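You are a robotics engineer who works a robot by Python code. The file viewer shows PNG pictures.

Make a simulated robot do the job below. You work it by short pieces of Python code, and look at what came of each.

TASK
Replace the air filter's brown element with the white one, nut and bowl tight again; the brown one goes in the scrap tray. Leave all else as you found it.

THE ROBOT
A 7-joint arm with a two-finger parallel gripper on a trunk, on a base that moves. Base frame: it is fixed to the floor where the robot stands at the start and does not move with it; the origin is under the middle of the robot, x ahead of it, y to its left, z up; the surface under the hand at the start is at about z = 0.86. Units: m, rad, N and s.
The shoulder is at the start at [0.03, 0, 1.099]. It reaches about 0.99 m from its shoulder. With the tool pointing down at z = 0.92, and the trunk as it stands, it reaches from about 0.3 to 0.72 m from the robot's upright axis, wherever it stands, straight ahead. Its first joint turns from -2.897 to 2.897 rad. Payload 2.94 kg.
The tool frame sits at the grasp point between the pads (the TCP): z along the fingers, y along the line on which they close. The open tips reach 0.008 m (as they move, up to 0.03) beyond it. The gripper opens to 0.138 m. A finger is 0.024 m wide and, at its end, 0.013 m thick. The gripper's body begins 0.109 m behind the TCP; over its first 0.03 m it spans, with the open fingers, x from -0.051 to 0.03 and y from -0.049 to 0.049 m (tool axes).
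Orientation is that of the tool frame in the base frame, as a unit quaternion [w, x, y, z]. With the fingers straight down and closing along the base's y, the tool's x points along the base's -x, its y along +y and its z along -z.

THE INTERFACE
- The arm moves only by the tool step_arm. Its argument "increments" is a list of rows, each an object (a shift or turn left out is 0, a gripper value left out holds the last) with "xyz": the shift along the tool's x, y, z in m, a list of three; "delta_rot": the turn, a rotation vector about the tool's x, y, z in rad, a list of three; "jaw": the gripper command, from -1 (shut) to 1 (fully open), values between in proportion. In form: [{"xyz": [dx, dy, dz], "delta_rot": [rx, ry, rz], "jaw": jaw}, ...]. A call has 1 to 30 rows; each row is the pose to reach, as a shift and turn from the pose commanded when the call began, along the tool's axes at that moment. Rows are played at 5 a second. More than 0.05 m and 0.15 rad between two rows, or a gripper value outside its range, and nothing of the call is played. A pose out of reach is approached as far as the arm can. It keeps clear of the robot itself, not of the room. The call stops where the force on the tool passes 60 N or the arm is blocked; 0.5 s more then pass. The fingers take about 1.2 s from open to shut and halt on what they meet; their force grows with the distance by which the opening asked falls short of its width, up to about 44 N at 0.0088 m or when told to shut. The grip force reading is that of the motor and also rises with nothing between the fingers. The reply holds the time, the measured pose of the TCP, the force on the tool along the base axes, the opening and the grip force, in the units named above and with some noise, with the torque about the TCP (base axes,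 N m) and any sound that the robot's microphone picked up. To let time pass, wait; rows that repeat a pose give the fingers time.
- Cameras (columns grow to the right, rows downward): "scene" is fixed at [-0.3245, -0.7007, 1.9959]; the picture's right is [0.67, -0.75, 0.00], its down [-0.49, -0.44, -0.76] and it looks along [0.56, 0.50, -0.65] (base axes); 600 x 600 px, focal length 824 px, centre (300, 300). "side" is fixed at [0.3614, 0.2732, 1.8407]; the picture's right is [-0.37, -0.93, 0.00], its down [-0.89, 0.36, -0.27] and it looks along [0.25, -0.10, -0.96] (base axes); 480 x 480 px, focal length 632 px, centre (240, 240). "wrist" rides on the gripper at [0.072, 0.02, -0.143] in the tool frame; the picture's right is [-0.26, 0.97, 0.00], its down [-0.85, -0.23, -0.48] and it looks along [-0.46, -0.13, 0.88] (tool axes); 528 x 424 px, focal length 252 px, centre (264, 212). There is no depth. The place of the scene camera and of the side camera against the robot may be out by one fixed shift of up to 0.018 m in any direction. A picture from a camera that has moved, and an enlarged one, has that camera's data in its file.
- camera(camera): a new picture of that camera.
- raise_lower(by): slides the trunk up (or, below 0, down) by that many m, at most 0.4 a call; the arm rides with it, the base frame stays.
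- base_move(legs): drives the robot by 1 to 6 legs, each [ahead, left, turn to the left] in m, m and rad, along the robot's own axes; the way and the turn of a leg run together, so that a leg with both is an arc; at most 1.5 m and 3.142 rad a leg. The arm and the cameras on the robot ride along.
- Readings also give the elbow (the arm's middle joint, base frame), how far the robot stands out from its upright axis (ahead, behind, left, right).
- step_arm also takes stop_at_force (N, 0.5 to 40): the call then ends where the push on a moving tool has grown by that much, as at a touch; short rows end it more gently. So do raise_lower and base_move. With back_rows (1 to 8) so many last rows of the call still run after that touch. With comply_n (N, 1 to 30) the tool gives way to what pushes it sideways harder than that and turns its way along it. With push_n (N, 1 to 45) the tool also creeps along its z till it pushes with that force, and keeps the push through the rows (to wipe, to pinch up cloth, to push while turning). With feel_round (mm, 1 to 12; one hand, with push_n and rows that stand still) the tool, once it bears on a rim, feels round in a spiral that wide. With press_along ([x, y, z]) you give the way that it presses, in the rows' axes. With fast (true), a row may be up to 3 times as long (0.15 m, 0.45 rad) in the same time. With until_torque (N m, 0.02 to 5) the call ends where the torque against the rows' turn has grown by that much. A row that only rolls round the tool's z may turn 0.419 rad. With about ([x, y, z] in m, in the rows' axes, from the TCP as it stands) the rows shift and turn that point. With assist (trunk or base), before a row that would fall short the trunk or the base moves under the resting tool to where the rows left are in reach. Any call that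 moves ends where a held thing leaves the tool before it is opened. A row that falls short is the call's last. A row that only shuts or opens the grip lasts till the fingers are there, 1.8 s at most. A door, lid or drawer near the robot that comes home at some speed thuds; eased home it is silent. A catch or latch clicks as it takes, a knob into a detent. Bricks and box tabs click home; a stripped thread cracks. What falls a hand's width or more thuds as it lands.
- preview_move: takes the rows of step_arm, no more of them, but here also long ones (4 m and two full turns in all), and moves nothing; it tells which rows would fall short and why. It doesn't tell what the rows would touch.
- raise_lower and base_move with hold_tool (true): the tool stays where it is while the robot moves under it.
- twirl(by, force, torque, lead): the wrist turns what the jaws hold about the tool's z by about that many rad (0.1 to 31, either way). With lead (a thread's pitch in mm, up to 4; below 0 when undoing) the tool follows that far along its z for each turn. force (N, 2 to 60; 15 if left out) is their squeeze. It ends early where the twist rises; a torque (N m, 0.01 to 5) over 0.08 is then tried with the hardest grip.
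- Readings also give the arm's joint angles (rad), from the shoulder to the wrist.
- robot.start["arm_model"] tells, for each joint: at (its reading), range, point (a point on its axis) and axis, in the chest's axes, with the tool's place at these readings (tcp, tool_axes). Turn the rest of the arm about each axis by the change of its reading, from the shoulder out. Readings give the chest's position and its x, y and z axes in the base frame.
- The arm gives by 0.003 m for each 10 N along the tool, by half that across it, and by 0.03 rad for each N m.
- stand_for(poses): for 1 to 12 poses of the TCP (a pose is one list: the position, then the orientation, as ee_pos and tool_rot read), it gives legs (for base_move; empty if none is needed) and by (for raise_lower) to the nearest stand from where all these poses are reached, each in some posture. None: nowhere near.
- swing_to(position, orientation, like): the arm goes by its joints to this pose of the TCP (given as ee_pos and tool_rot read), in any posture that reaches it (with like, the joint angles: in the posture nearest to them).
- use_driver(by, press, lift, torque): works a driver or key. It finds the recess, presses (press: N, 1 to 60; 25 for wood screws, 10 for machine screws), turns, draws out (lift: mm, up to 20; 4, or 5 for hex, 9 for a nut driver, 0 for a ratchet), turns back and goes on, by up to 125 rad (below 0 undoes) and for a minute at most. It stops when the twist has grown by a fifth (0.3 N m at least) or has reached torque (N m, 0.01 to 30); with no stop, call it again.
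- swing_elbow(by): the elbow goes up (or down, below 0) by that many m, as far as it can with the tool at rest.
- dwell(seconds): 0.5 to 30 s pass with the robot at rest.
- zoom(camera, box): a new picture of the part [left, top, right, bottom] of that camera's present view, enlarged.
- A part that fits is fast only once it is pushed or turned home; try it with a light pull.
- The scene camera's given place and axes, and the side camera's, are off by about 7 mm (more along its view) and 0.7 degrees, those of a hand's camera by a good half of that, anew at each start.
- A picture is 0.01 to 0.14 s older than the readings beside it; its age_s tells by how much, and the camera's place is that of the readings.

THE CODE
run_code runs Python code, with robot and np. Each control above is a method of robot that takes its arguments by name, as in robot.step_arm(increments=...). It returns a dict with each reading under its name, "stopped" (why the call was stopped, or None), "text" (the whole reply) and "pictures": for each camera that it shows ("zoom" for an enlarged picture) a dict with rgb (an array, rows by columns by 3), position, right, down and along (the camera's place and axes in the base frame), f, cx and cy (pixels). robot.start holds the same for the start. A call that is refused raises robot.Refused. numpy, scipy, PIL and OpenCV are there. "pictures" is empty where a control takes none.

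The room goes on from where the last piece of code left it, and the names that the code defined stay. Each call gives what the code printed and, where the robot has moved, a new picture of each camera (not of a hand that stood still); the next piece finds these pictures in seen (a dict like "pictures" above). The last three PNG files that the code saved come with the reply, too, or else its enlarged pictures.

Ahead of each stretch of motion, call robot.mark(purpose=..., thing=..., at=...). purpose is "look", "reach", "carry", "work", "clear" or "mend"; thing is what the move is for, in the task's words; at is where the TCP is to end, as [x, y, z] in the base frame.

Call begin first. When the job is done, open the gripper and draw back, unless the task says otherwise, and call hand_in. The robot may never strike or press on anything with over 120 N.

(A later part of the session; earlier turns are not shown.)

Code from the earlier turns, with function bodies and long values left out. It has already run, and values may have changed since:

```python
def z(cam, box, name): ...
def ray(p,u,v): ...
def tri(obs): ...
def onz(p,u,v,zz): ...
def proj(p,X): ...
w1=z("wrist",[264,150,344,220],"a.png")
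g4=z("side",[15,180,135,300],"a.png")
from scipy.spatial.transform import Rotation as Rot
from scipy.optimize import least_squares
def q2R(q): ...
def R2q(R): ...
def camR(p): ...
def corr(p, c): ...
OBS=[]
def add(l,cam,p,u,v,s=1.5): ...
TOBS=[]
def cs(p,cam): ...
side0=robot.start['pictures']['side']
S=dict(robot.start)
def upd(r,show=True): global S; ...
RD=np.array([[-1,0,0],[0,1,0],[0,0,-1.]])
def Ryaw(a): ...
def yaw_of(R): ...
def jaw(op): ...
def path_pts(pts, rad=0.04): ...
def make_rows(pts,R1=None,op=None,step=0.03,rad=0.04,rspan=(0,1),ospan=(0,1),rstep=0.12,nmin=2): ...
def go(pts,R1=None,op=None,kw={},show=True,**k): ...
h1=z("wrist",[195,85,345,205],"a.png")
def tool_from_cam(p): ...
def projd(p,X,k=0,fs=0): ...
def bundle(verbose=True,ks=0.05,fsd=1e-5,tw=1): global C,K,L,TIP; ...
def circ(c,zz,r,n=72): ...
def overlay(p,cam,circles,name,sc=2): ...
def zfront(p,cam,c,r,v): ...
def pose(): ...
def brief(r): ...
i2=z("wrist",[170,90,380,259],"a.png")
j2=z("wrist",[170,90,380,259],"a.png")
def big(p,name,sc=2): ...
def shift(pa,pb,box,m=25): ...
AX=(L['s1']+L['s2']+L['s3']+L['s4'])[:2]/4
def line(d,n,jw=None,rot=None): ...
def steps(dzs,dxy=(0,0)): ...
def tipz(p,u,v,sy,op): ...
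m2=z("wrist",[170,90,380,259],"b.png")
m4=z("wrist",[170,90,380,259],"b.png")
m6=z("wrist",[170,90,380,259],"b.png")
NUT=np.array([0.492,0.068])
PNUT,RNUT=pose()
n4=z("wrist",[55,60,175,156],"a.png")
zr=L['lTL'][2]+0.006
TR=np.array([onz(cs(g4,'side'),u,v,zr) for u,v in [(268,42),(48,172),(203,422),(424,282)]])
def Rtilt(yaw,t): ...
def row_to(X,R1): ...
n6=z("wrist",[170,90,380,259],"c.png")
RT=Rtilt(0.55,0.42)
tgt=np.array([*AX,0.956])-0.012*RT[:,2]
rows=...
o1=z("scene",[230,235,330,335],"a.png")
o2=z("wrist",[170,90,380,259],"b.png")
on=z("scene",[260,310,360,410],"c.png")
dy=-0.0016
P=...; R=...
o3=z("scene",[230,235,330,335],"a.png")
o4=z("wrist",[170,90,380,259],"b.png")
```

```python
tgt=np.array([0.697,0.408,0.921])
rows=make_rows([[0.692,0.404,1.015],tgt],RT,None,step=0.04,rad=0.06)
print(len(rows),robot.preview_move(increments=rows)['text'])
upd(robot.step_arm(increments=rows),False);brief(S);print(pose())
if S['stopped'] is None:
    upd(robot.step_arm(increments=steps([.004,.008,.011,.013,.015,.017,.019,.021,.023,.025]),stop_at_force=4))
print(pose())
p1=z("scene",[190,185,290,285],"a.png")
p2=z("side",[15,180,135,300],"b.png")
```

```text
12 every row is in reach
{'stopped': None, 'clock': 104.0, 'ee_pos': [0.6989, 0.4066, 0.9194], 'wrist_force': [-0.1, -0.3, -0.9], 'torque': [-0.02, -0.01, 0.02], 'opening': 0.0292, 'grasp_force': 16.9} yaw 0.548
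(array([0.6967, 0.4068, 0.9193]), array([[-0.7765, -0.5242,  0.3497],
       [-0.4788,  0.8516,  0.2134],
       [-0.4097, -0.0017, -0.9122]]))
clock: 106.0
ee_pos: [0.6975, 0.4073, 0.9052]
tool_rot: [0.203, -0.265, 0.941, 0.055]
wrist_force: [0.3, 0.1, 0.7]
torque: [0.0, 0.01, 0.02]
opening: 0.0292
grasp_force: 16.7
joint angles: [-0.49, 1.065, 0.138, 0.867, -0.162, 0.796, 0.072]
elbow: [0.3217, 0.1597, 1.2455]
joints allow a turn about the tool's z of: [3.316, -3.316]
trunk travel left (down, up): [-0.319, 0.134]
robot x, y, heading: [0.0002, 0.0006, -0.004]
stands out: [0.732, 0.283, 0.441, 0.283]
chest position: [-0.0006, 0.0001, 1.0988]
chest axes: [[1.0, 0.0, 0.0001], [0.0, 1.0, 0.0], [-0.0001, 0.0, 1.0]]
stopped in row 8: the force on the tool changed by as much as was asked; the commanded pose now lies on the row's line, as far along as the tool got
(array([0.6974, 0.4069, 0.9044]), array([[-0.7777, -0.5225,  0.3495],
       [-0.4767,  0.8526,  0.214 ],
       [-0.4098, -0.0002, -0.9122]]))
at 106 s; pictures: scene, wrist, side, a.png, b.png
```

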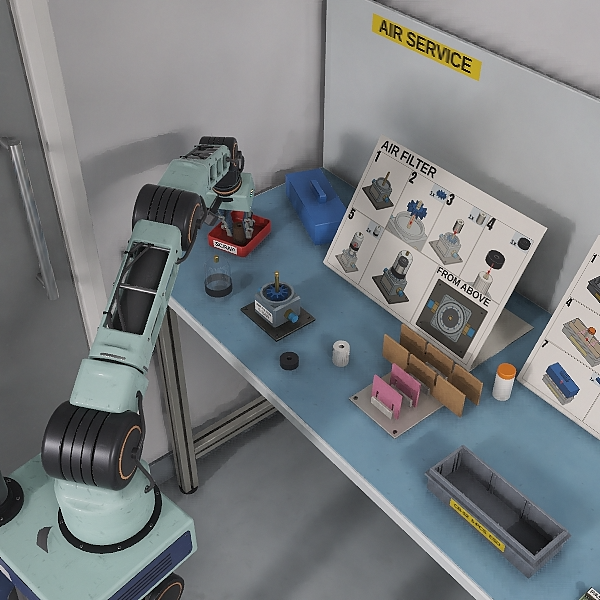

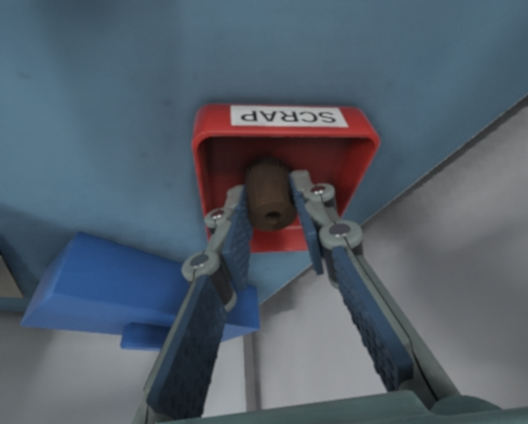

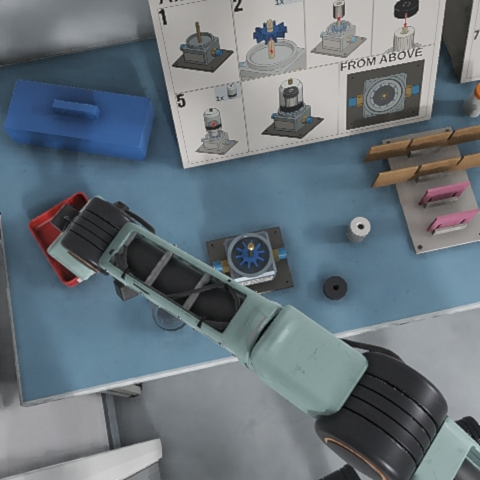

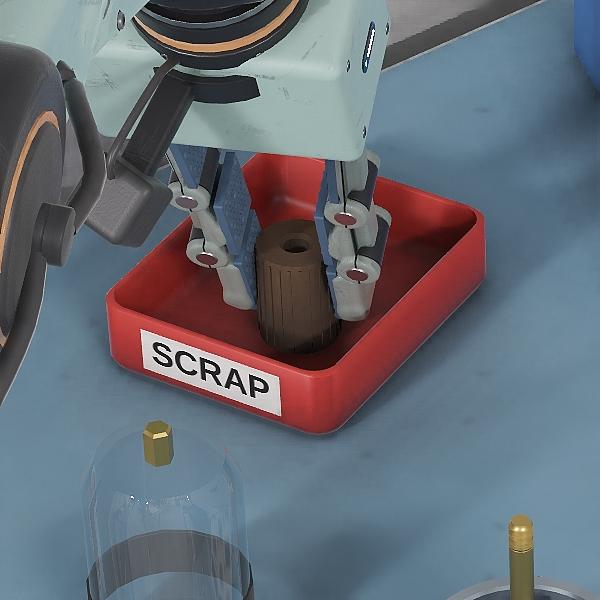

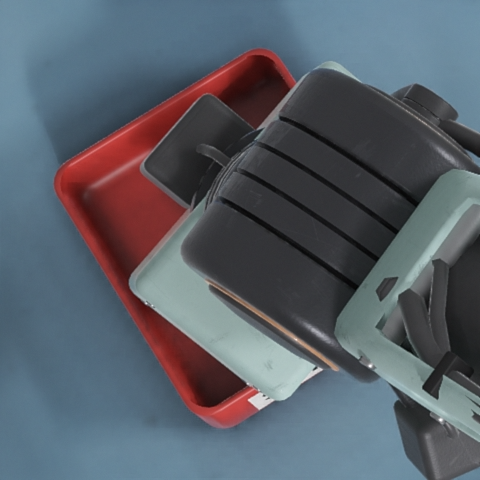

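```python
add('s1','wrist',m2,111,63);add('s2','wrist',m2,379.5,53.7);add('rod','wrist',m2,253.3,277.5)
add('s4','wrist',m4,113.5,60.5);add('s3','wrist',m4,379,52)
add('s4','wrist',m6,140,38.5);add('s3','wrist',m6,393,80.7);add('s2','wrist',m6,125,231.5)
add('white','wrist',n4,205,233,3)
add('s2','wrist',o2,418,41);add('s3','wrist',o2,41,138);add('rod','wrist',o2,262,349,2.5)
add('s3','wrist',o4,57,34);add('rod','wrist',o4,237,161,2.5);add('rod','scene',o3,280,219.5)
RD_=[(w1,(0.4303,-0.0396,1.2089)),(h1,(0.5799,0.1791,1.0631)),(i2,(0.5771,0.1782,0.9817)),(j2,(0.5765,0.1764,0.9864)),(m2,(0.5769,0.1759,0.993)),(m4,(0.5767,0.1763,0.9964)),(m6,(0.577,0.1767,1.0058)),(n4,(0.4923,0.0677,0.8924)),(o2,(0.5719,0.1746,0.9661)),(o4,(0.5728,0.1739,1.0352))]
def fixp(p):
    for a,e in RD_:
        if np.allclose(a['position'],p['position'],atol=1e-5):
            q=dict(p);q['position']=np.array(p['position'])+np.array(e)-tool_from_cam(a)[0];return q
    return p
bundle(ks=1e-5)
OBS_c,TOBS_c=OBS,TOBS
OBS=[(l,c,fixp(p),u,v,s) for l,c,p,u,v,s in OBS_c]
TOBS=[(sx,sy,c,fixp(p),(P if op>0.1 else np.array(RD_[1][1])),R,op,u,v,s) for sx,sy,c,p,P,R,op,u,v,s in TOBS_c]
bundle(ks=1e-5)
```

```text
cost 58.145267284200685 g [ 0.0118 -0.    ] {0.0843: np.float64(0.02139807380927495), 0.1378: np.float64(0.003823188174683017)}
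scene [-0.0112 -0.0031  0.024  -0.0049  0.0017  0.0002] [0. 0.]
side [-0.0035  0.      0.0086  0.0004 -0.0022 -0.0096] [0. 0.]
wrist [-0.0041 -0.0027  0.01    0.0019 -0.0039 -0.0013] [ 0. -0.]
hex [0.576  0.1761 1.0143] [0.0002 0.0002 0.0008]
hex2 [0.576  0.1759 1.0169] [0.0002 0.0002 0.0008]
lBL [0.6448 0.4335 0.8673] [0.0009 0.0012 0.0018]
lBR [0.6585 0.3745 0.8669] [0.0009 0.001  0.0019]
lTL [0.6451 0.4335 0.8845] [0.0008 0.0012 0.0017]
lTR [0.6582 0.3742 0.8852] [0.0009 0.001  0.0018]
p1 [ 0.5028 -0.0849  0.8681] [0.0004 0.0004 0.0009]
p2 [ 0.4863 -0.1855  0.8681] [0.0006 0.0005 0.001 ]
rod [0.5761 0.1764 0.9757] [0.0003 0.0002 0.0008]
s1 [0.5275 0.1323 0.8687] [0.0003 0.0002 0.0007]
s2 [0.5436 0.2335 0.8687] [0.0002 0.0002 0.0008]
s3 [0.6088 0.1194 0.8688] [0.0002 0.0002 0.0007]
s4 [0.625  0.2205 0.8687] [0.0003 0.0003 0.0008]
white [ 0.5608 -0.0013  0.9024] [0.0002 0.0002 0.0008]
[('s2', 'wrist', [0.3, -1.7]), ('white', 'wrist', [-1.9, -0.3]), ('hex', 'wrist', [0.9, 1.3]), ('s4', 'wrist', [1.3, 0.7]), ('white', 'wrist', [0.6, 2.4]), ('s3', 'wrist', [-2.0, -0.7]), ('white', 'wrist', [-1.9, 1.1]), ('s4', 'wrist', [1.9, 0.2]), ('s3', 'wrist', [1.6, 0.6]), ('s4', 'wrist', [1.6, 0.5]), ('s2', 'wrist', [1.6, 0.6]), ('white', 'wrist', [-0.3, -2.0]), ('s2', 'wrist', [-2.8, 1.3]), ('s3', 'wrist', [-1.3, -0.6]), ('rod', 'wrist', [-1.9, 0.9])]
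cost 82.51979501803048 g [0.0119 0.0007] {0.0843: np.float64(0.025713999309136985), 0.1378: np.float64(0.007456907251598119)}
scene [-0.0144  0.0029  0.0249 -0.0022  0.0039  0.0012] [0. 0.]
side [-0.0049  0.0003  0.0097  0.0008 -0.0013 -0.0069] [0. 0.]
wrist [-0.0039 -0.0049  0.0114  0.0003 -0.0049  0.0005] [-0. -0.]
hex [0.577  0.1765 1.0115] [0.0002 0.0002 0.0008]
hex2 [0.5768 0.1762 1.0142] [0.0002 0.0002 0.0008]
lBL [0.6465 0.4339 0.8652] [0.0009 0.0012 0.0018]
lBR [0.6601 0.3748 0.8647] [0.0009 0.001  0.0019]
lTL [0.6468 0.4338 0.8824] [0.0008 0.0012 0.0017]
lTR [0.6598 0.3745 0.8831] [0.0009 0.001  0.0018]
p1 [ 0.5029 -0.0851  0.8655] [0.0004 0.0004 0.0009]
p2 [ 0.4858 -0.1857  0.8655] [0.0006 0.0005 0.001 ]
rod [0.577  0.1763 0.9728] [0.0003 0.0002 0.0008]
s1 [0.528  0.1325 0.8662] [0.0003 0.0003 0.0007]
s2 [0.5444 0.2338 0.8661] [0.0002 0.0002 0.0008]
s3 [0.6095 0.1193 0.8662] [0.0002 0.0002 0.0007]
s4 [0.626  0.2206 0.8662] [0.0003 0.0003 0.0008]
white [ 0.5613 -0.0012  0.8997] [0.0002 0.0002 0.0008]
[('s3', 'wrist', [0.3, 1.3]), ('p1', 'wrist', [-0.1, 1.4]), ('hex', 'wrist', [-0.5, -1.9]), ('s1', 'wrist', [-0.2, -2.2]), ('s2', 'wrist', [0.0, -2.8]), ('s3', 'wrist', [0.5, -1.5]), ('s4', 'wrist', [0.3, -1.6]), ('white', 'wrist', [-0.9, -1.7]), ('p1', 'wrist', [0.2, -2.3]), ('rod', 'wrist', [-0.6, -2.2]), ('hex', 'wrist', [-1.2, 2.3]), ('white', 'wrist', [-0.4, 3.6]), ('s1', 'wrist', [1.6, 0.7]), ('s2', 'wrist', [1.6, 0.4]), ('rod', 'wrist', [1.7, 0.8]), ('s4', 'wrist', [1.6, 0.1]), ('s2', 'wrist', [1.7, 0.0]), ('white', 'wrist', [3.8, -1.3]), ('s2', 'wrist', [-1.3, 1.7])]
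at 106 s; pictures: none, as the robot has not moved
```

```python
OBS,TOBS=OBS_c,TOBS_c;bundle(False,ks=1e-5)
AX=(L['s1']+L['s2']+L['s3']+L['s4'])[:2]/4;WH=L['white'][:2].copy();print(AX,WH)
print('boards',onz(cs(side0,'side'),378,172,0.93),onz(cs(side0,'side'),372,187,0.87),onz(cs(side0,'side'),436,217,0.93))
def pose():
    P,R=tool_from_cam(robot.camera(camera='wrist')['pictures']['wrist'])
    return (P+np.array(S['ee_pos'])-[0.0009,0.0002,0])/2,R
robot.mark(purpose="clear",thing="brown element",at=[0.68,0.397,1.02])
upd(robot.step_arm(increments=[{'jaw':jaw(0.042)}]),False);brief(S)
P,R=pose()
tgt=np.array([*WH,0.903])
rows=make_rows([[P[0]-0.025,P[1]-0.015,1.055],[*WH,1.055],tgt],Ryaw(0.2),0.054,step=0.045,rad=[0.08,0.09],rspan=(0.15,0.8),ospan=(0.3,1))
print(len(rows),robot.preview_move(increments=rows)['text'])
robot.mark(purpose="reach",thing="white element",at=tgt.tolist())
upd(robot.step_arm(increments=rows));print(tgt,pose())
q1=z("scene",[291,293,391,393],"a.png")
q2=z("wrist",[170,90,380,259],"b.png");overlay(q2,'wrist',[(WH,0.9024,0.015),(WH,0.9024,0.006),(WH,0.8624,0.015)],'b.png')
```

```text
[0.5762 0.1764] [ 0.5608 -0.0013]
boards [ 0.6246 -0.0537  0.93  ] [ 0.6218 -0.0555  0.87  ] [ 0.5271 -0.1043  0.93  ]
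{'stopped': None, 'clock': 106.6, 'ee_pos': [0.6975, 0.4059, 0.9038], 'wrist_force': [0.1, -0.3, 0.1], 'mean force': [-0.15, -0.22, 0.31], 'torque': [-0.02, -0.03, 0.0], 'opening': 0.0416, 'grasp_force': 0.0} yaw 0.548
20 every row is in reach
clock: 111.1
ee_pos: [0.5616, -0.0014, 0.9039]
tool_rot: [0.0, -0.099, 0.995, -0.001]
wrist_force: [0.1, -0.4, 0.1]
torque: [0.03, -0.01, 0.01]
opening: 0.0533
grasp_force: 0.0
joint angles: [0.026, 0.628, 0.033, 1.625, -0.026, 0.892, -0.18]
elbow: [0.2686, -0.007, 1.3718]
joints allow a turn about the tool's z of: [3.84, -3.491]
trunk travel left (down, up): [-0.319, 0.134]
robot x, y, heading: [0.0002, 0.0006, -0.004]
stands out: [0.615, 0.283, 0.283, 0.283]
chest position: [-0.0006, 0.0001, 1.0989]
chest axes: [[1.0, 0.0, 0.0001], [0.0, 1.0, 0.0], [-0.0001, 0.0, 1.0]]
[ 0.5608 -0.0013  0.903 ] (array([ 0.561 , -0.0014,  0.9047]), array([[-0.9804, -0.1972, -0.0006],
       [-0.1972,  0.9804,  0.001 ],
       [ 0.0004,  0.0011, -1.    ]]))
at 111 s; pictures: scene, wrist, side, a.png, b.png
```

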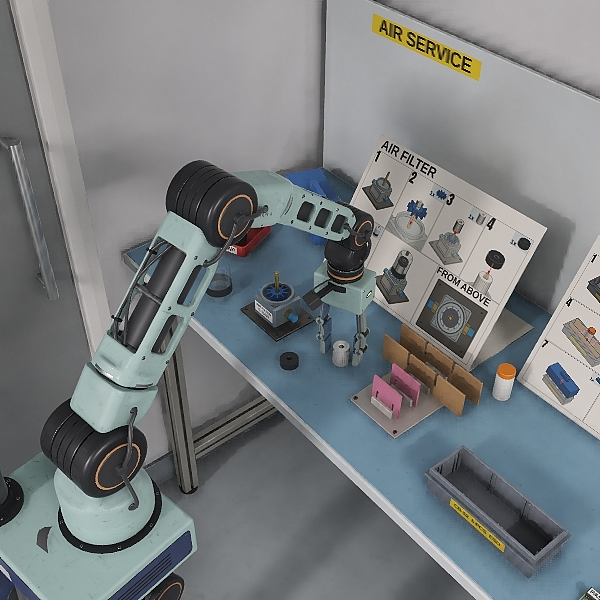

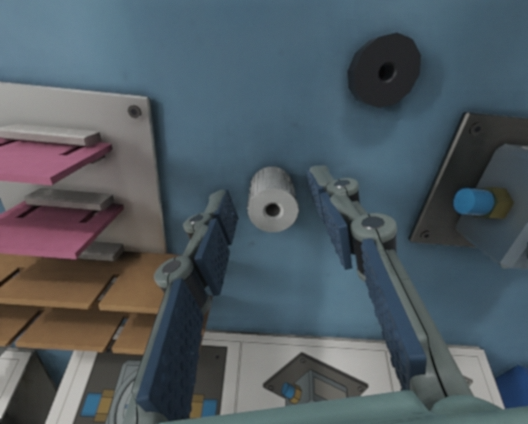

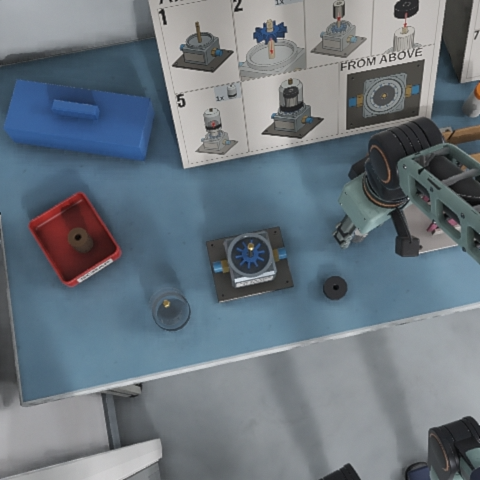

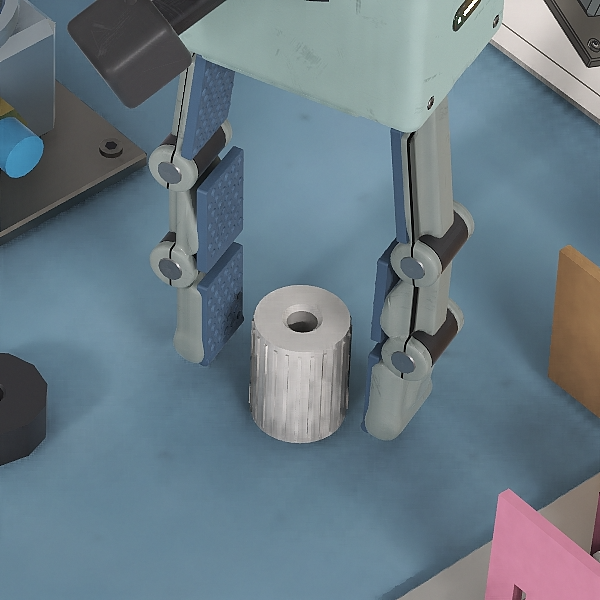

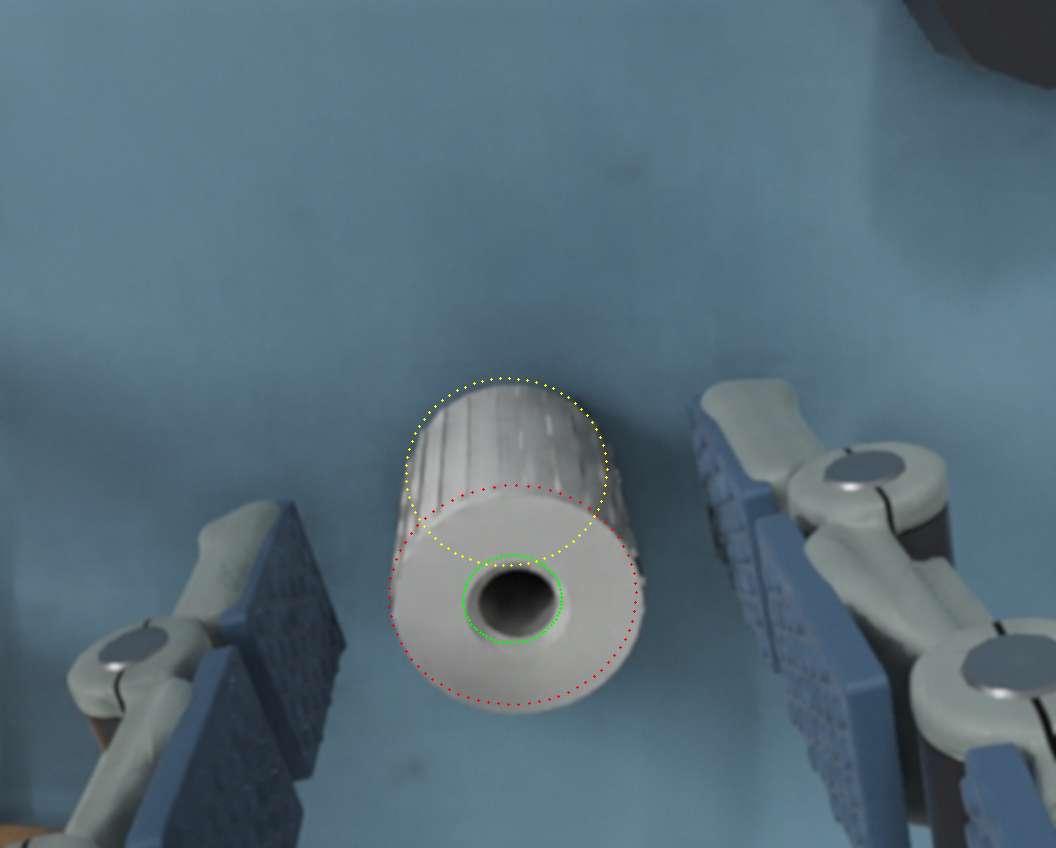

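```python
upd(robot.step_arm(increments=[{'jaw':jaw(0.04)},{'jaw':jaw(0.024)}]),False);brief(S)
PW,RW=pose();print(PW)
q3=z("wrist",[170,90,380,259],"b.png")
if 0.026<S['opening']<0.033 and S['grasp_force']>8:
    robot.mark(purpose="carry",thing="white element",at=[float(AX[0]),float(AX[1]),0.968])
    go([[*PW[:2],1.06],[*AX,1.06],[*AX,1.026]],Ryaw(0.2),None,step=0.035,rad=[0.10,0.03]);print(pose())
q4=z("scene",[230,235,330,335],"a.png");big(q4,'a.png')
q5=z("wrist",[170,80,380,249],"b.png");big(q5,'b.png')
for n in ['rod','s1','s2','s3','s4']: print(n,2*proj(cs(q5,'wrist'),L[n]))
```

```text
{'stopped': None, 'clock': 112.0, 'ee_pos': [0.5633, -0.0005, 0.9057], 'wrist_force': [0.4, -0.4, 1.2], 'mean force': [-0.15, -0.05, 0.11], 'torque': [-0.05, -0.06, 0.01], 'opening': 0.0297, 'grasp_force': 22.9} yaw 0.198
[ 0.5623 -0.0007  0.9054]
clock: 115.0
ee_pos: [0.5747, 0.1765, 1.0243]
tool_rot: [0.0, -0.099, 0.995, -0.001]
wrist_force: [0.7, 1.0, 0.7]
torque: [-0.01, 0.0, 0.02]
opening: 0.0297
grasp_force: 21.7
joint angles: [-0.257, 0.6, 0.091, 1.3, -0.054, 1.244, 0.15]
elbow: [0.2529, 0.0625, 1.3766]
joints allow a turn about the tool's z of: [3.142, -3.491]
trunk travel left (down, up): [-0.319, 0.134]
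robot x, y, heading: [0.0002, 0.0006, -0.004]
stands out: [0.628, 0.283, 0.283, 0.283]
chest position: [-0.0005, 0.0001, 1.0989]
chest axes: [[1.0, 0.0, 0.0], [0.0, 1.0, 0.0], [0.0, 0.0, 1.0]]
(array([0.5737, 0.1762, 1.0242]), array([[-0.9799, -0.1993, -0.0019],
       [-0.1993,  0.9799, -0.0008],
       [ 0.002 , -0.0005, -1.    ]]))
rod [509.6175 530.6788]
s1 [280.0511 137.1429]
s2 [757.9982 185.1207]
s3 [273.4768 501.8767]
s4 [691.4234 539.3267]
at 115 s; pictures: scene, wrist, side, a.png, b.png
```

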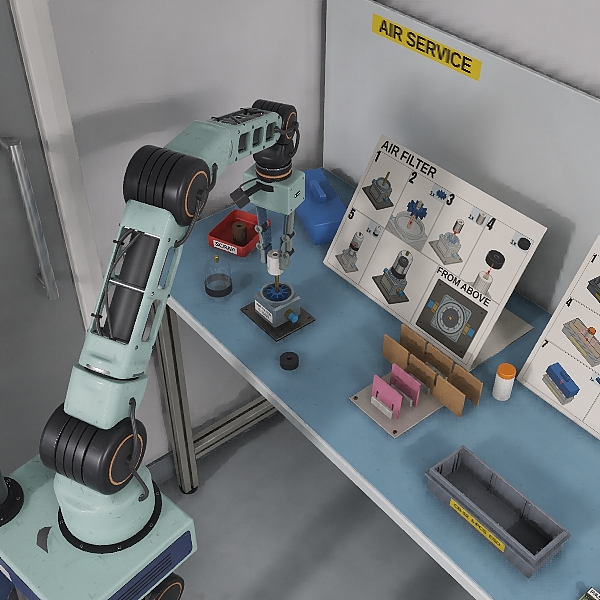

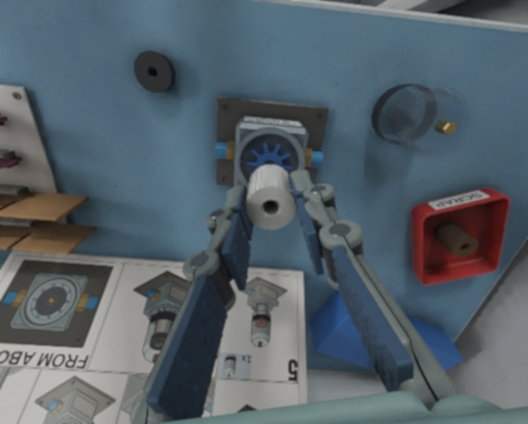

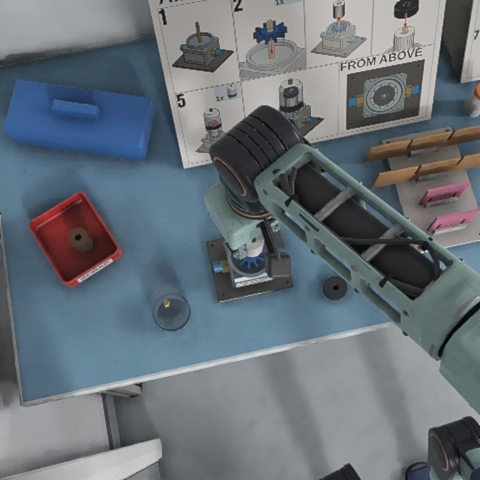

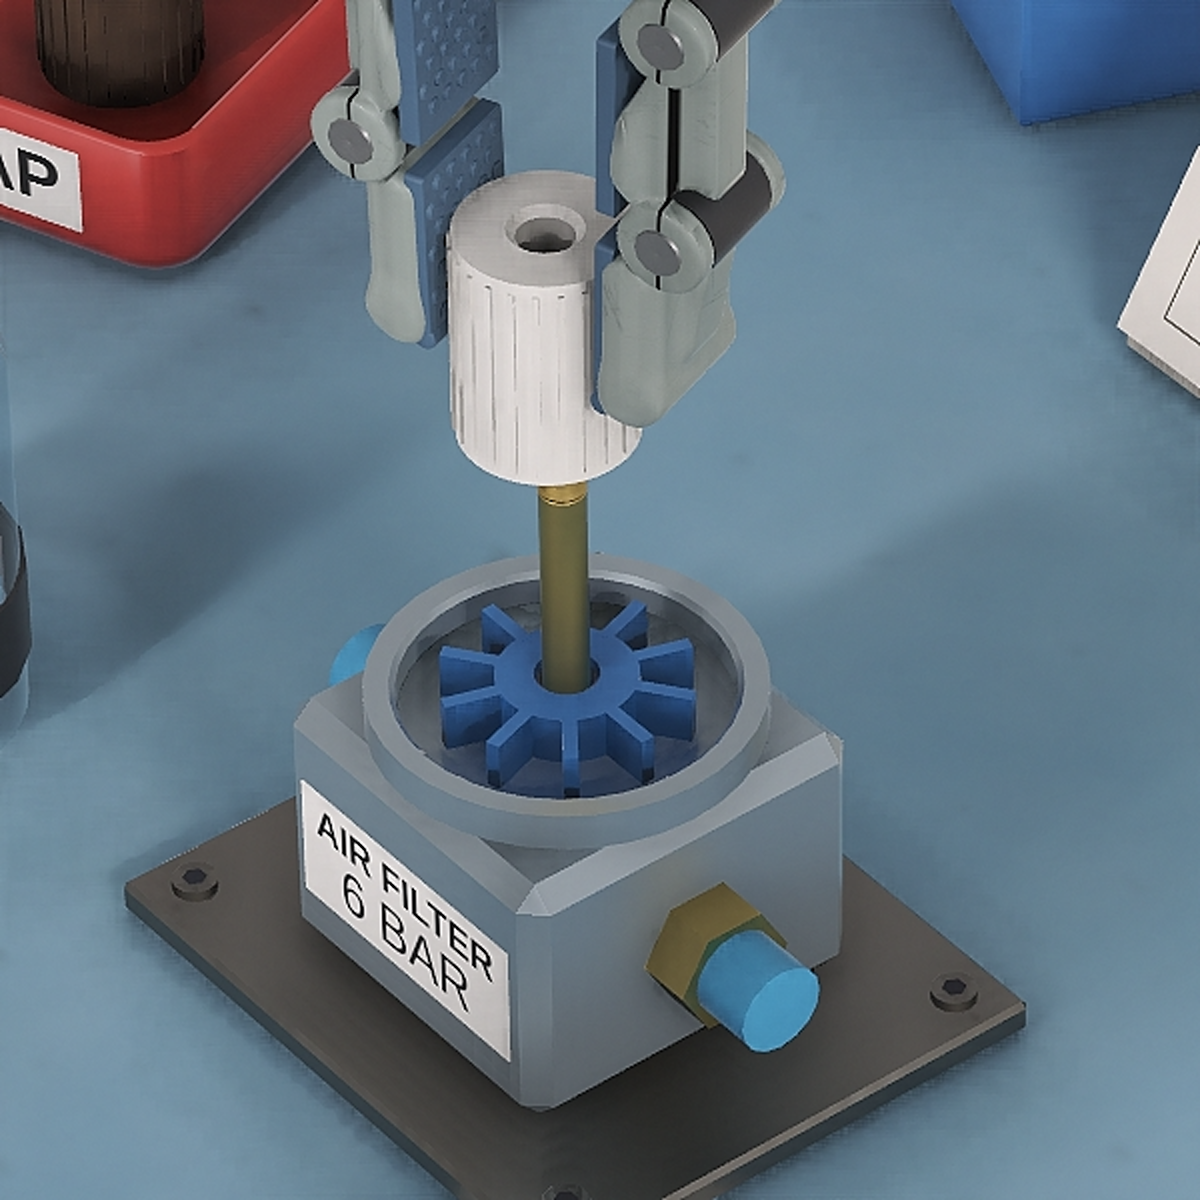

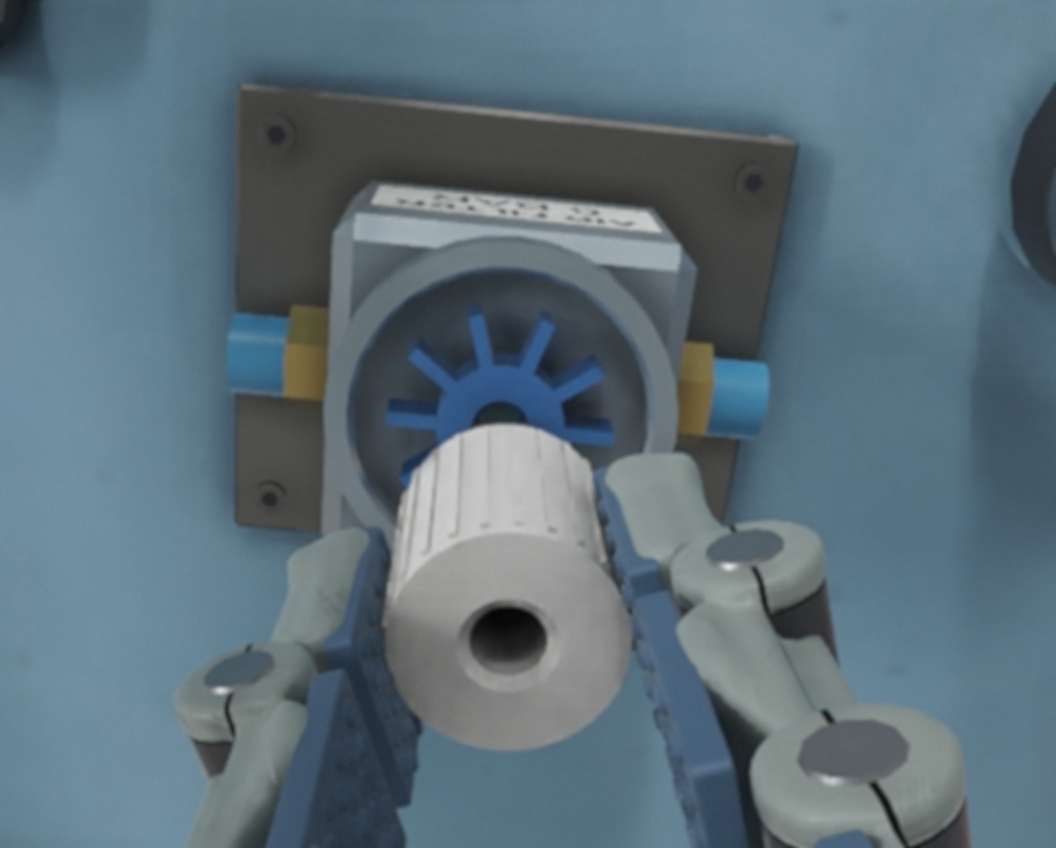

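```python
def relock(p,pts):
    q=cs(p,'wrist')
    def f(d):
        qq=dict(q);qq['position']=q['position']+d
        return np.concatenate([proj(qq,L[n])-uv for n,uv in pts.items()]+[d/0.001])
    s=least_squares(f,np.zeros(3),x_scale=1e-3);qq=dict(q);qq['position']=q['position']+s.x;print('relock',s.x,np.abs(s.fun).max());return qq
qw=relock(q5,{'s1':(138,67),'s2':(377.3,91),'s3':(134.7,249)})
X,e=tri([(qw,254,322.5),(cs(q4,'scene'),272.7,114)]);print(X,e,'offset to axis',AX-X[:2])
print(2*proj(cs(q4,'scene'),[*AX,0.981]),2*proj(cs(q4,'scene'),[*AX,0.96]),2*proj(cs(q4,'scene'),[*X[:2],X[2]-0.04]))
print('bottom z',zfront(q4,'scene',X[:2],0.015,243), min(2*proj(qw,Y)[1] for Y in circ(X,X[2]-0.04,0.015)))
```

```text
relock [0.0007 0.0008 0.0002] 0.7506240103498619
[0.5736 0.1763 1.0201] [np.float64(5.2406320460856615e-05), np.float64(5.240632046077758e-05)] offset to axis [0.0026 0.0002]
[559.6422 413.1487] [561.9303 513.8576] [549.4343 425.3103]
bottom z 0.9798637000079742 425.54906365739134
at 115 s; pictures: none, as the robot has not moved
```

```python
d=AX-X[:2]
upd(robot.step_arm(increments=steps([.0005,.003,.007,.011,.016,.021,.026,.031,.036,.041,.045,.048,.051,.053,.055,.057,.059,.061],d),stop_at_force=6));print(pose())
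r1=z("scene",[230,235,330,335],"a.png");big(r1,'a.png')
r2=z("wrist",[170,80,380,249],"b.png")
```

```text
clock: 119.2
ee_pos: [0.5777, 0.1772, 0.9694]
tool_rot: [0.0, -0.099, 0.995, -0.001]
wrist_force: [0.5, 0.1, 0.9]
torque: [0.04, -0.02, 0.01]
opening: 0.0297
grasp_force: 22.5
joint angles: [-0.258, 0.656, 0.086, 1.367, -0.059, 1.124, 0.154]
elbow: [0.2668, 0.0649, 1.3616]
joints allow a turn about the tool's z of: [3.491, -3.665]
trunk travel left (down, up): [-0.32, 0.134]
robot x, y, heading: [0.0002, 0.0006, -0.004]
stands out: [0.631, 0.283, 0.283, 0.283]
chest position: [-0.0005, 0.0001, 1.0988]
chest axes: [[1.0, 0.0, 0.0], [0.0, 1.0, 0.0], [0.0, 0.0, 1.0]]
stopped in row 18: the force on the tool changed by as much as was asked; the commanded pose now lies on the row's line, as far along as the tool got
(array([0.5768, 0.1774, 0.9699]), array([[-0.9803, -0.1975, -0.0027],
       [-0.1975,  0.9803,  0.0007],
       [ 0.0025,  0.0012, -1.    ]]))
at 119 s; pictures: scene, wrist, side, a.png, b.png
```

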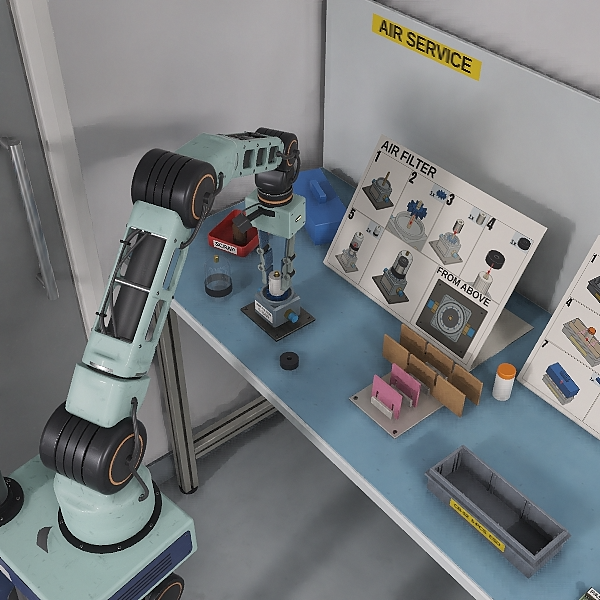

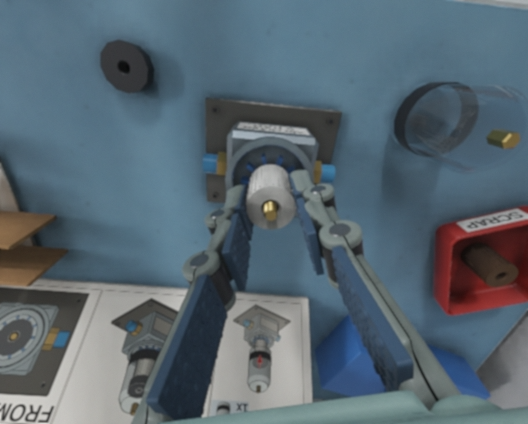

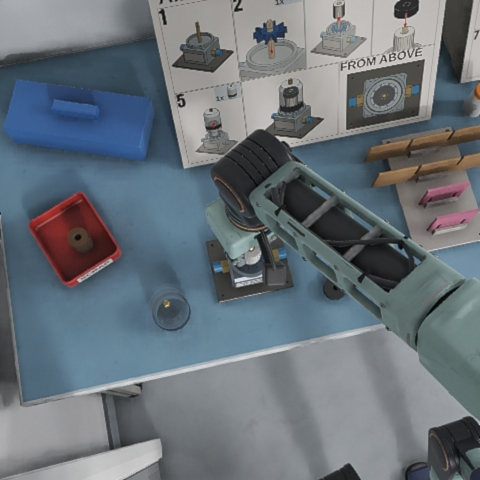

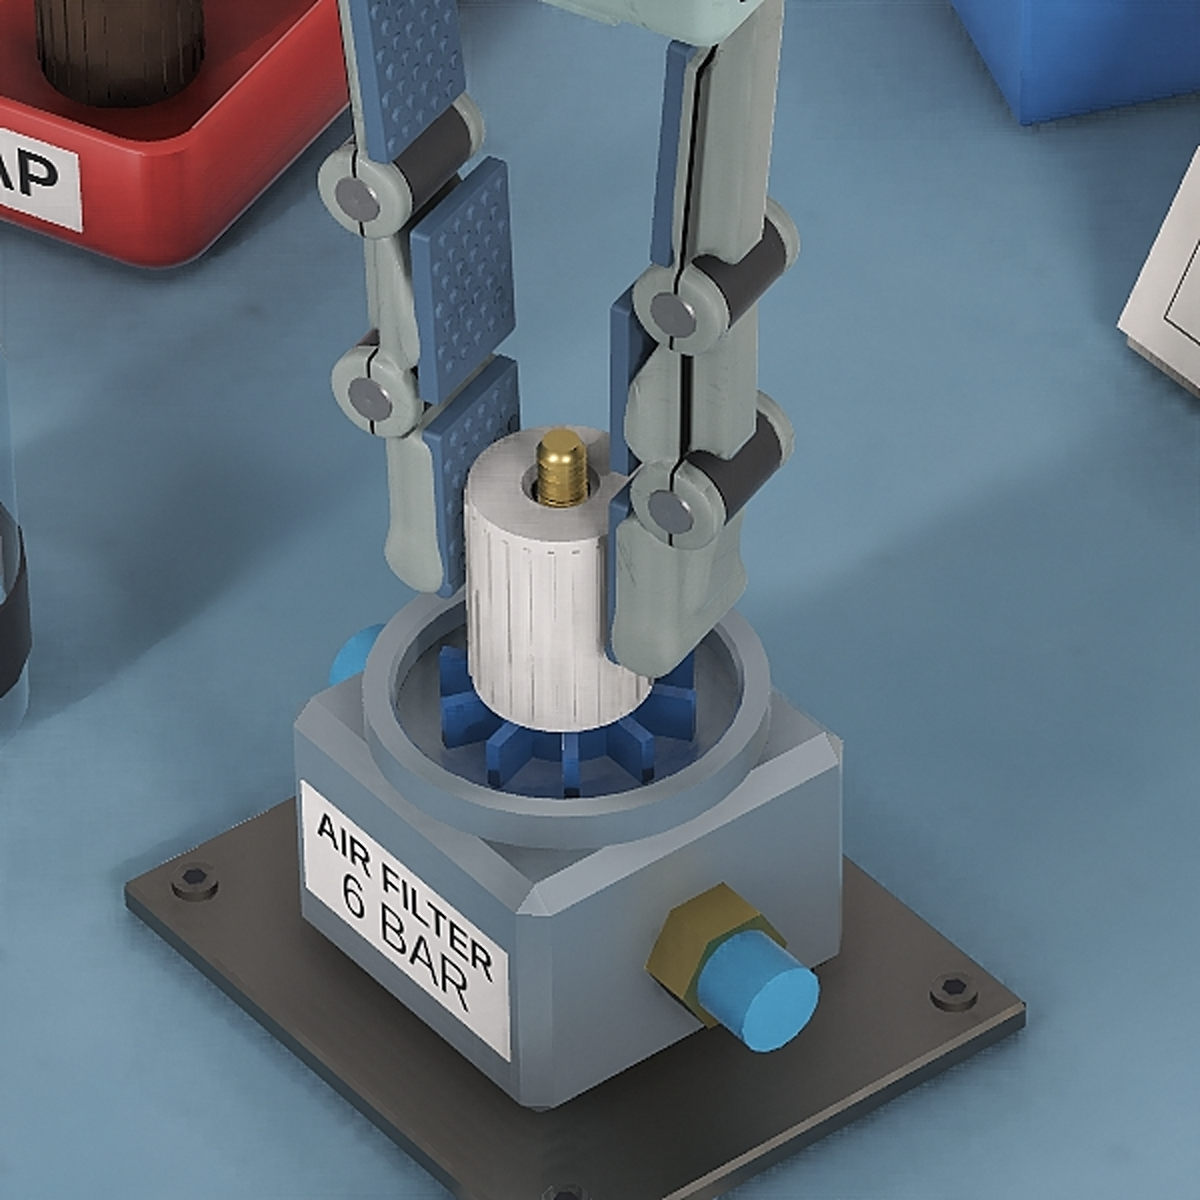

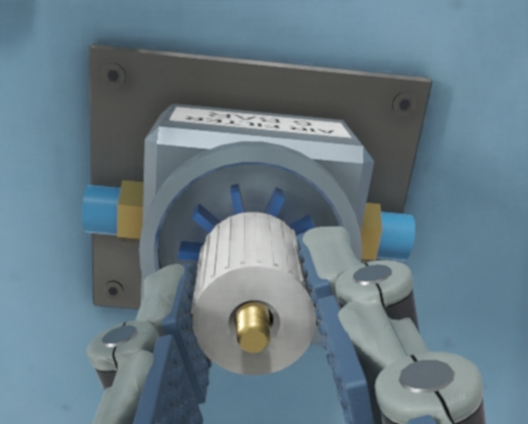

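```python
NUTP,e=tri([(cs(n6,'wrist'),255,283),(cs(on,'scene'),176,289)]);print(NUTP,e)
robot.mark(purpose="clear",thing="white element",at=[0.576,0.176,1.03])
upd(robot.step_arm(increments=[{'jaw':jaw(0.054)}]),False);brief(S)
P,R=pose()
tgt=np.array([*NUTP[:2],0.8925])
rows=make_rows([[*P[:2],1.045],[*NUTP[:2],1.035],tgt],Ryaw(1.702),None,step=0.03,rad=[0.035,0.08],rspan=(0.12,0.92),rstep=0.14)
print(len(rows),robot.preview_move(increments=rows)['text'])
robot.mark(purpose="reach",thing="nut",at=tgt.tolist())
upd(robot.step_arm(increments=rows));print(tgt,pose())
s1_=z("scene",[240,290,340,390],"a.png")
s2_=z("wrist",[170,90,380,259],"b.png");print(shift(n6,s2_,(180,190,330,345)))
```

```text
[0.4913 0.0676 0.8758] [np.float64(0.00036623454126982833), np.float64(0.000366234541269836)]
{'stopped': None, 'clock': 119.8, 'ee_pos': [0.5777, 0.1772, 0.9693], 'wrist_force': [-0.3, 0.3, 1.0], 'mean force': [0.35, -0.02, 0.06], 'torque': [0.01, 0.01, 0.0], 'opening': 0.0537, 'grasp_force': 0.0} yaw 0.198
19 every row is in reach
clock: 123.9
ee_pos: [0.4916, 0.0683, 0.8931]
tool_rot: [0.002, 0.752, -0.659, 0.001]
wrist_force: [0.4, 0.0, 0.4]
torque: [0.01, 0.0, 0.03]
opening: 0.0537
grasp_force: 0.2
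joint angles: [0.105, 0.524, 0.314, 1.887, -0.23, 0.768, -1.367]
elbow: [0.2379, -0.0116, 1.3943]
joints allow a turn about the tool's z of: [5.411, -2.269]
trunk travel left (down, up): [-0.32, 0.134]
robot x, y, heading: [0.0002, 0.0006, -0.004]
stands out: [0.543, 0.283, 0.283, 0.283]
chest position: [-0.0004, 0.0001, 1.0989]
chest axes: [[1.0, 0.0, -0.0001], [0.0, 1.0, 0.0], [0.0001, 0.0, 1.0]]
[0.4913 0.0676 0.8925] (array([0.4912, 0.0675, 0.8936]), array([[ 0.1324, -0.9912, -0.0041],
       [-0.9912, -0.1324, -0.0052],
       [ 0.0046,  0.0047, -1.    ]]))
(0.5, -2.75, 0.9946292638778687)
at 124 s; pictures: scene, wrist, side, a.png, b.png
```

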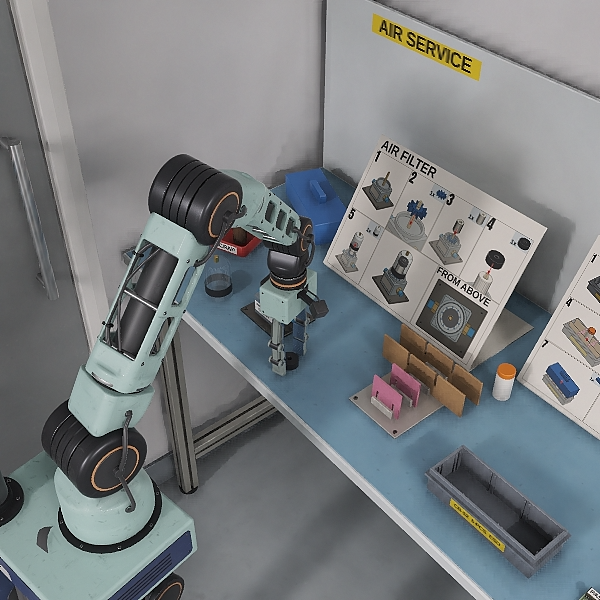

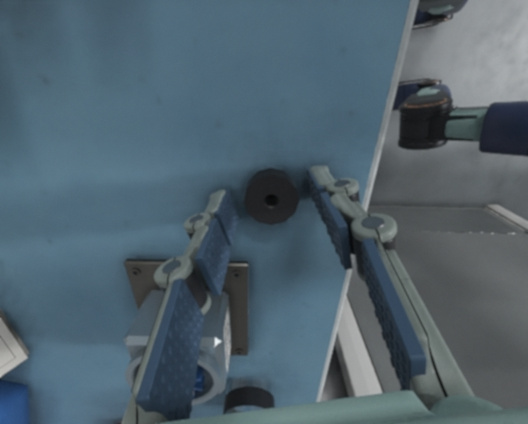

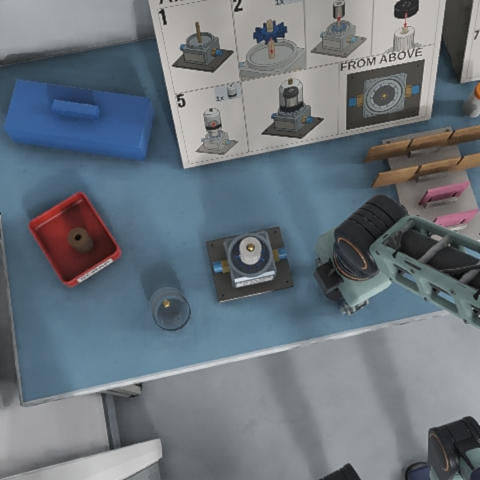

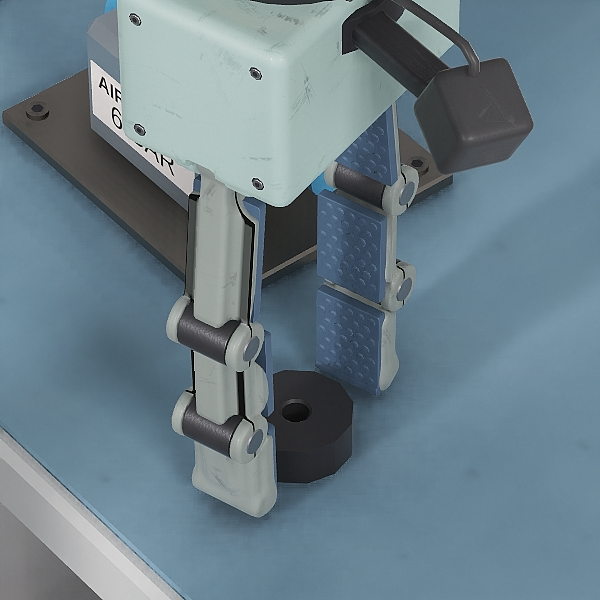

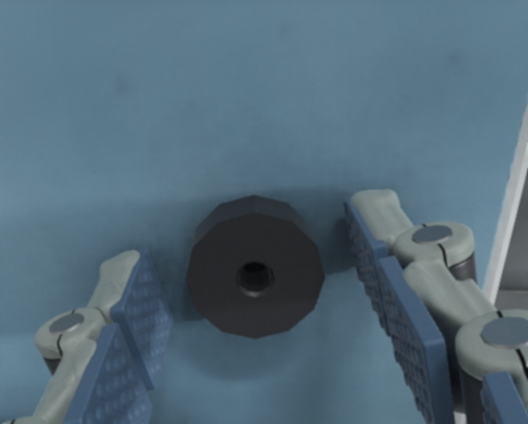

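```python
upd(robot.step_arm(increments=[{'xyz':[0,0,0.0015],'jaw':jaw(0.044)},{'xyz':[0,0,0.0015],'jaw':jaw(0.029)}]),False);brief(S)
PN,RN=pose();print(PN)
t0=z("wrist",[170,80,380,249],"b.png")
if 0.033<S['opening']<0.039 and S['grasp_force']>8:
    robot.mark(purpose="carry",thing="nut",at=[float(AX[0]),float(AX[1]),1.0])
    go([[*PN[:2],1.05],[*AX,1.05],[*AX,1.014]],RN,None,step=0.035,rad=[0.075,0.03]);print(pose())
t1=z("scene",[230,235,330,335],"a.png");big(t1,'a.png')
t2=z("wrist",[170,80,380,249],"b.png");big(t2,'b.png')
for n in ['rod','s1','s2','s3','s4']: print(n,2*proj(cs(t2,'wrist'),L[n]))
```

```text
{'stopped': None, 'clock': 124.5, 'ee_pos': [0.4925, 0.0669, 0.891], 'wrist_force': [0.0, 0.5, -0.3], 'torque': [0.03, 0.0, -0.02], 'opening': 0.0355, 'grasp_force': 28.2} yaw 1.702
[0.4917 0.0672 0.8914]
clock: 127.4
ee_pos: [0.5764, 0.1761, 1.0139]
tool_rot: [0.0, 0.752, -0.66, 0.001]
wrist_force: [0.0, -0.6, -0.9]
torque: [0.01, 0.03, 0.03]
opening: 0.0355
grasp_force: 28.0
joint angles: [-0.08, 0.637, 0.37, 1.311, -0.23, 1.237, -1.243]
elbow: [0.2652, 0.0325, 1.3706]
joints allow a turn about the tool's z of: [4.887, -2.094]
trunk travel left (down, up): [-0.32, 0.134]
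robot x, y, heading: [0.0002, 0.0006, -0.004]
stands out: [0.628, 0.283, 0.283, 0.283]
chest position: [-0.0006, 0.0001, 1.0989]
chest axes: [[1.0, 0.0, 0.0001], [0.0, 1.0, 0.0], [-0.0001, 0.0, 1.0]]
(array([0.5754, 0.1757, 1.0138]), array([[ 0.1306, -0.9914, -0.0022],
       [-0.9914, -0.1305, -0.0016],
       [ 0.0013,  0.0024, -1.    ]]))
rod [502.0477 548.5702]
s1 [705.0985 110.821 ]
s2 [658.2809 574.388 ]
s3 [296.9709 101.2003]
s4 [315.0815 566.7641]
at 127 s; pictures: scene, wrist, side, a.png, b.png
```

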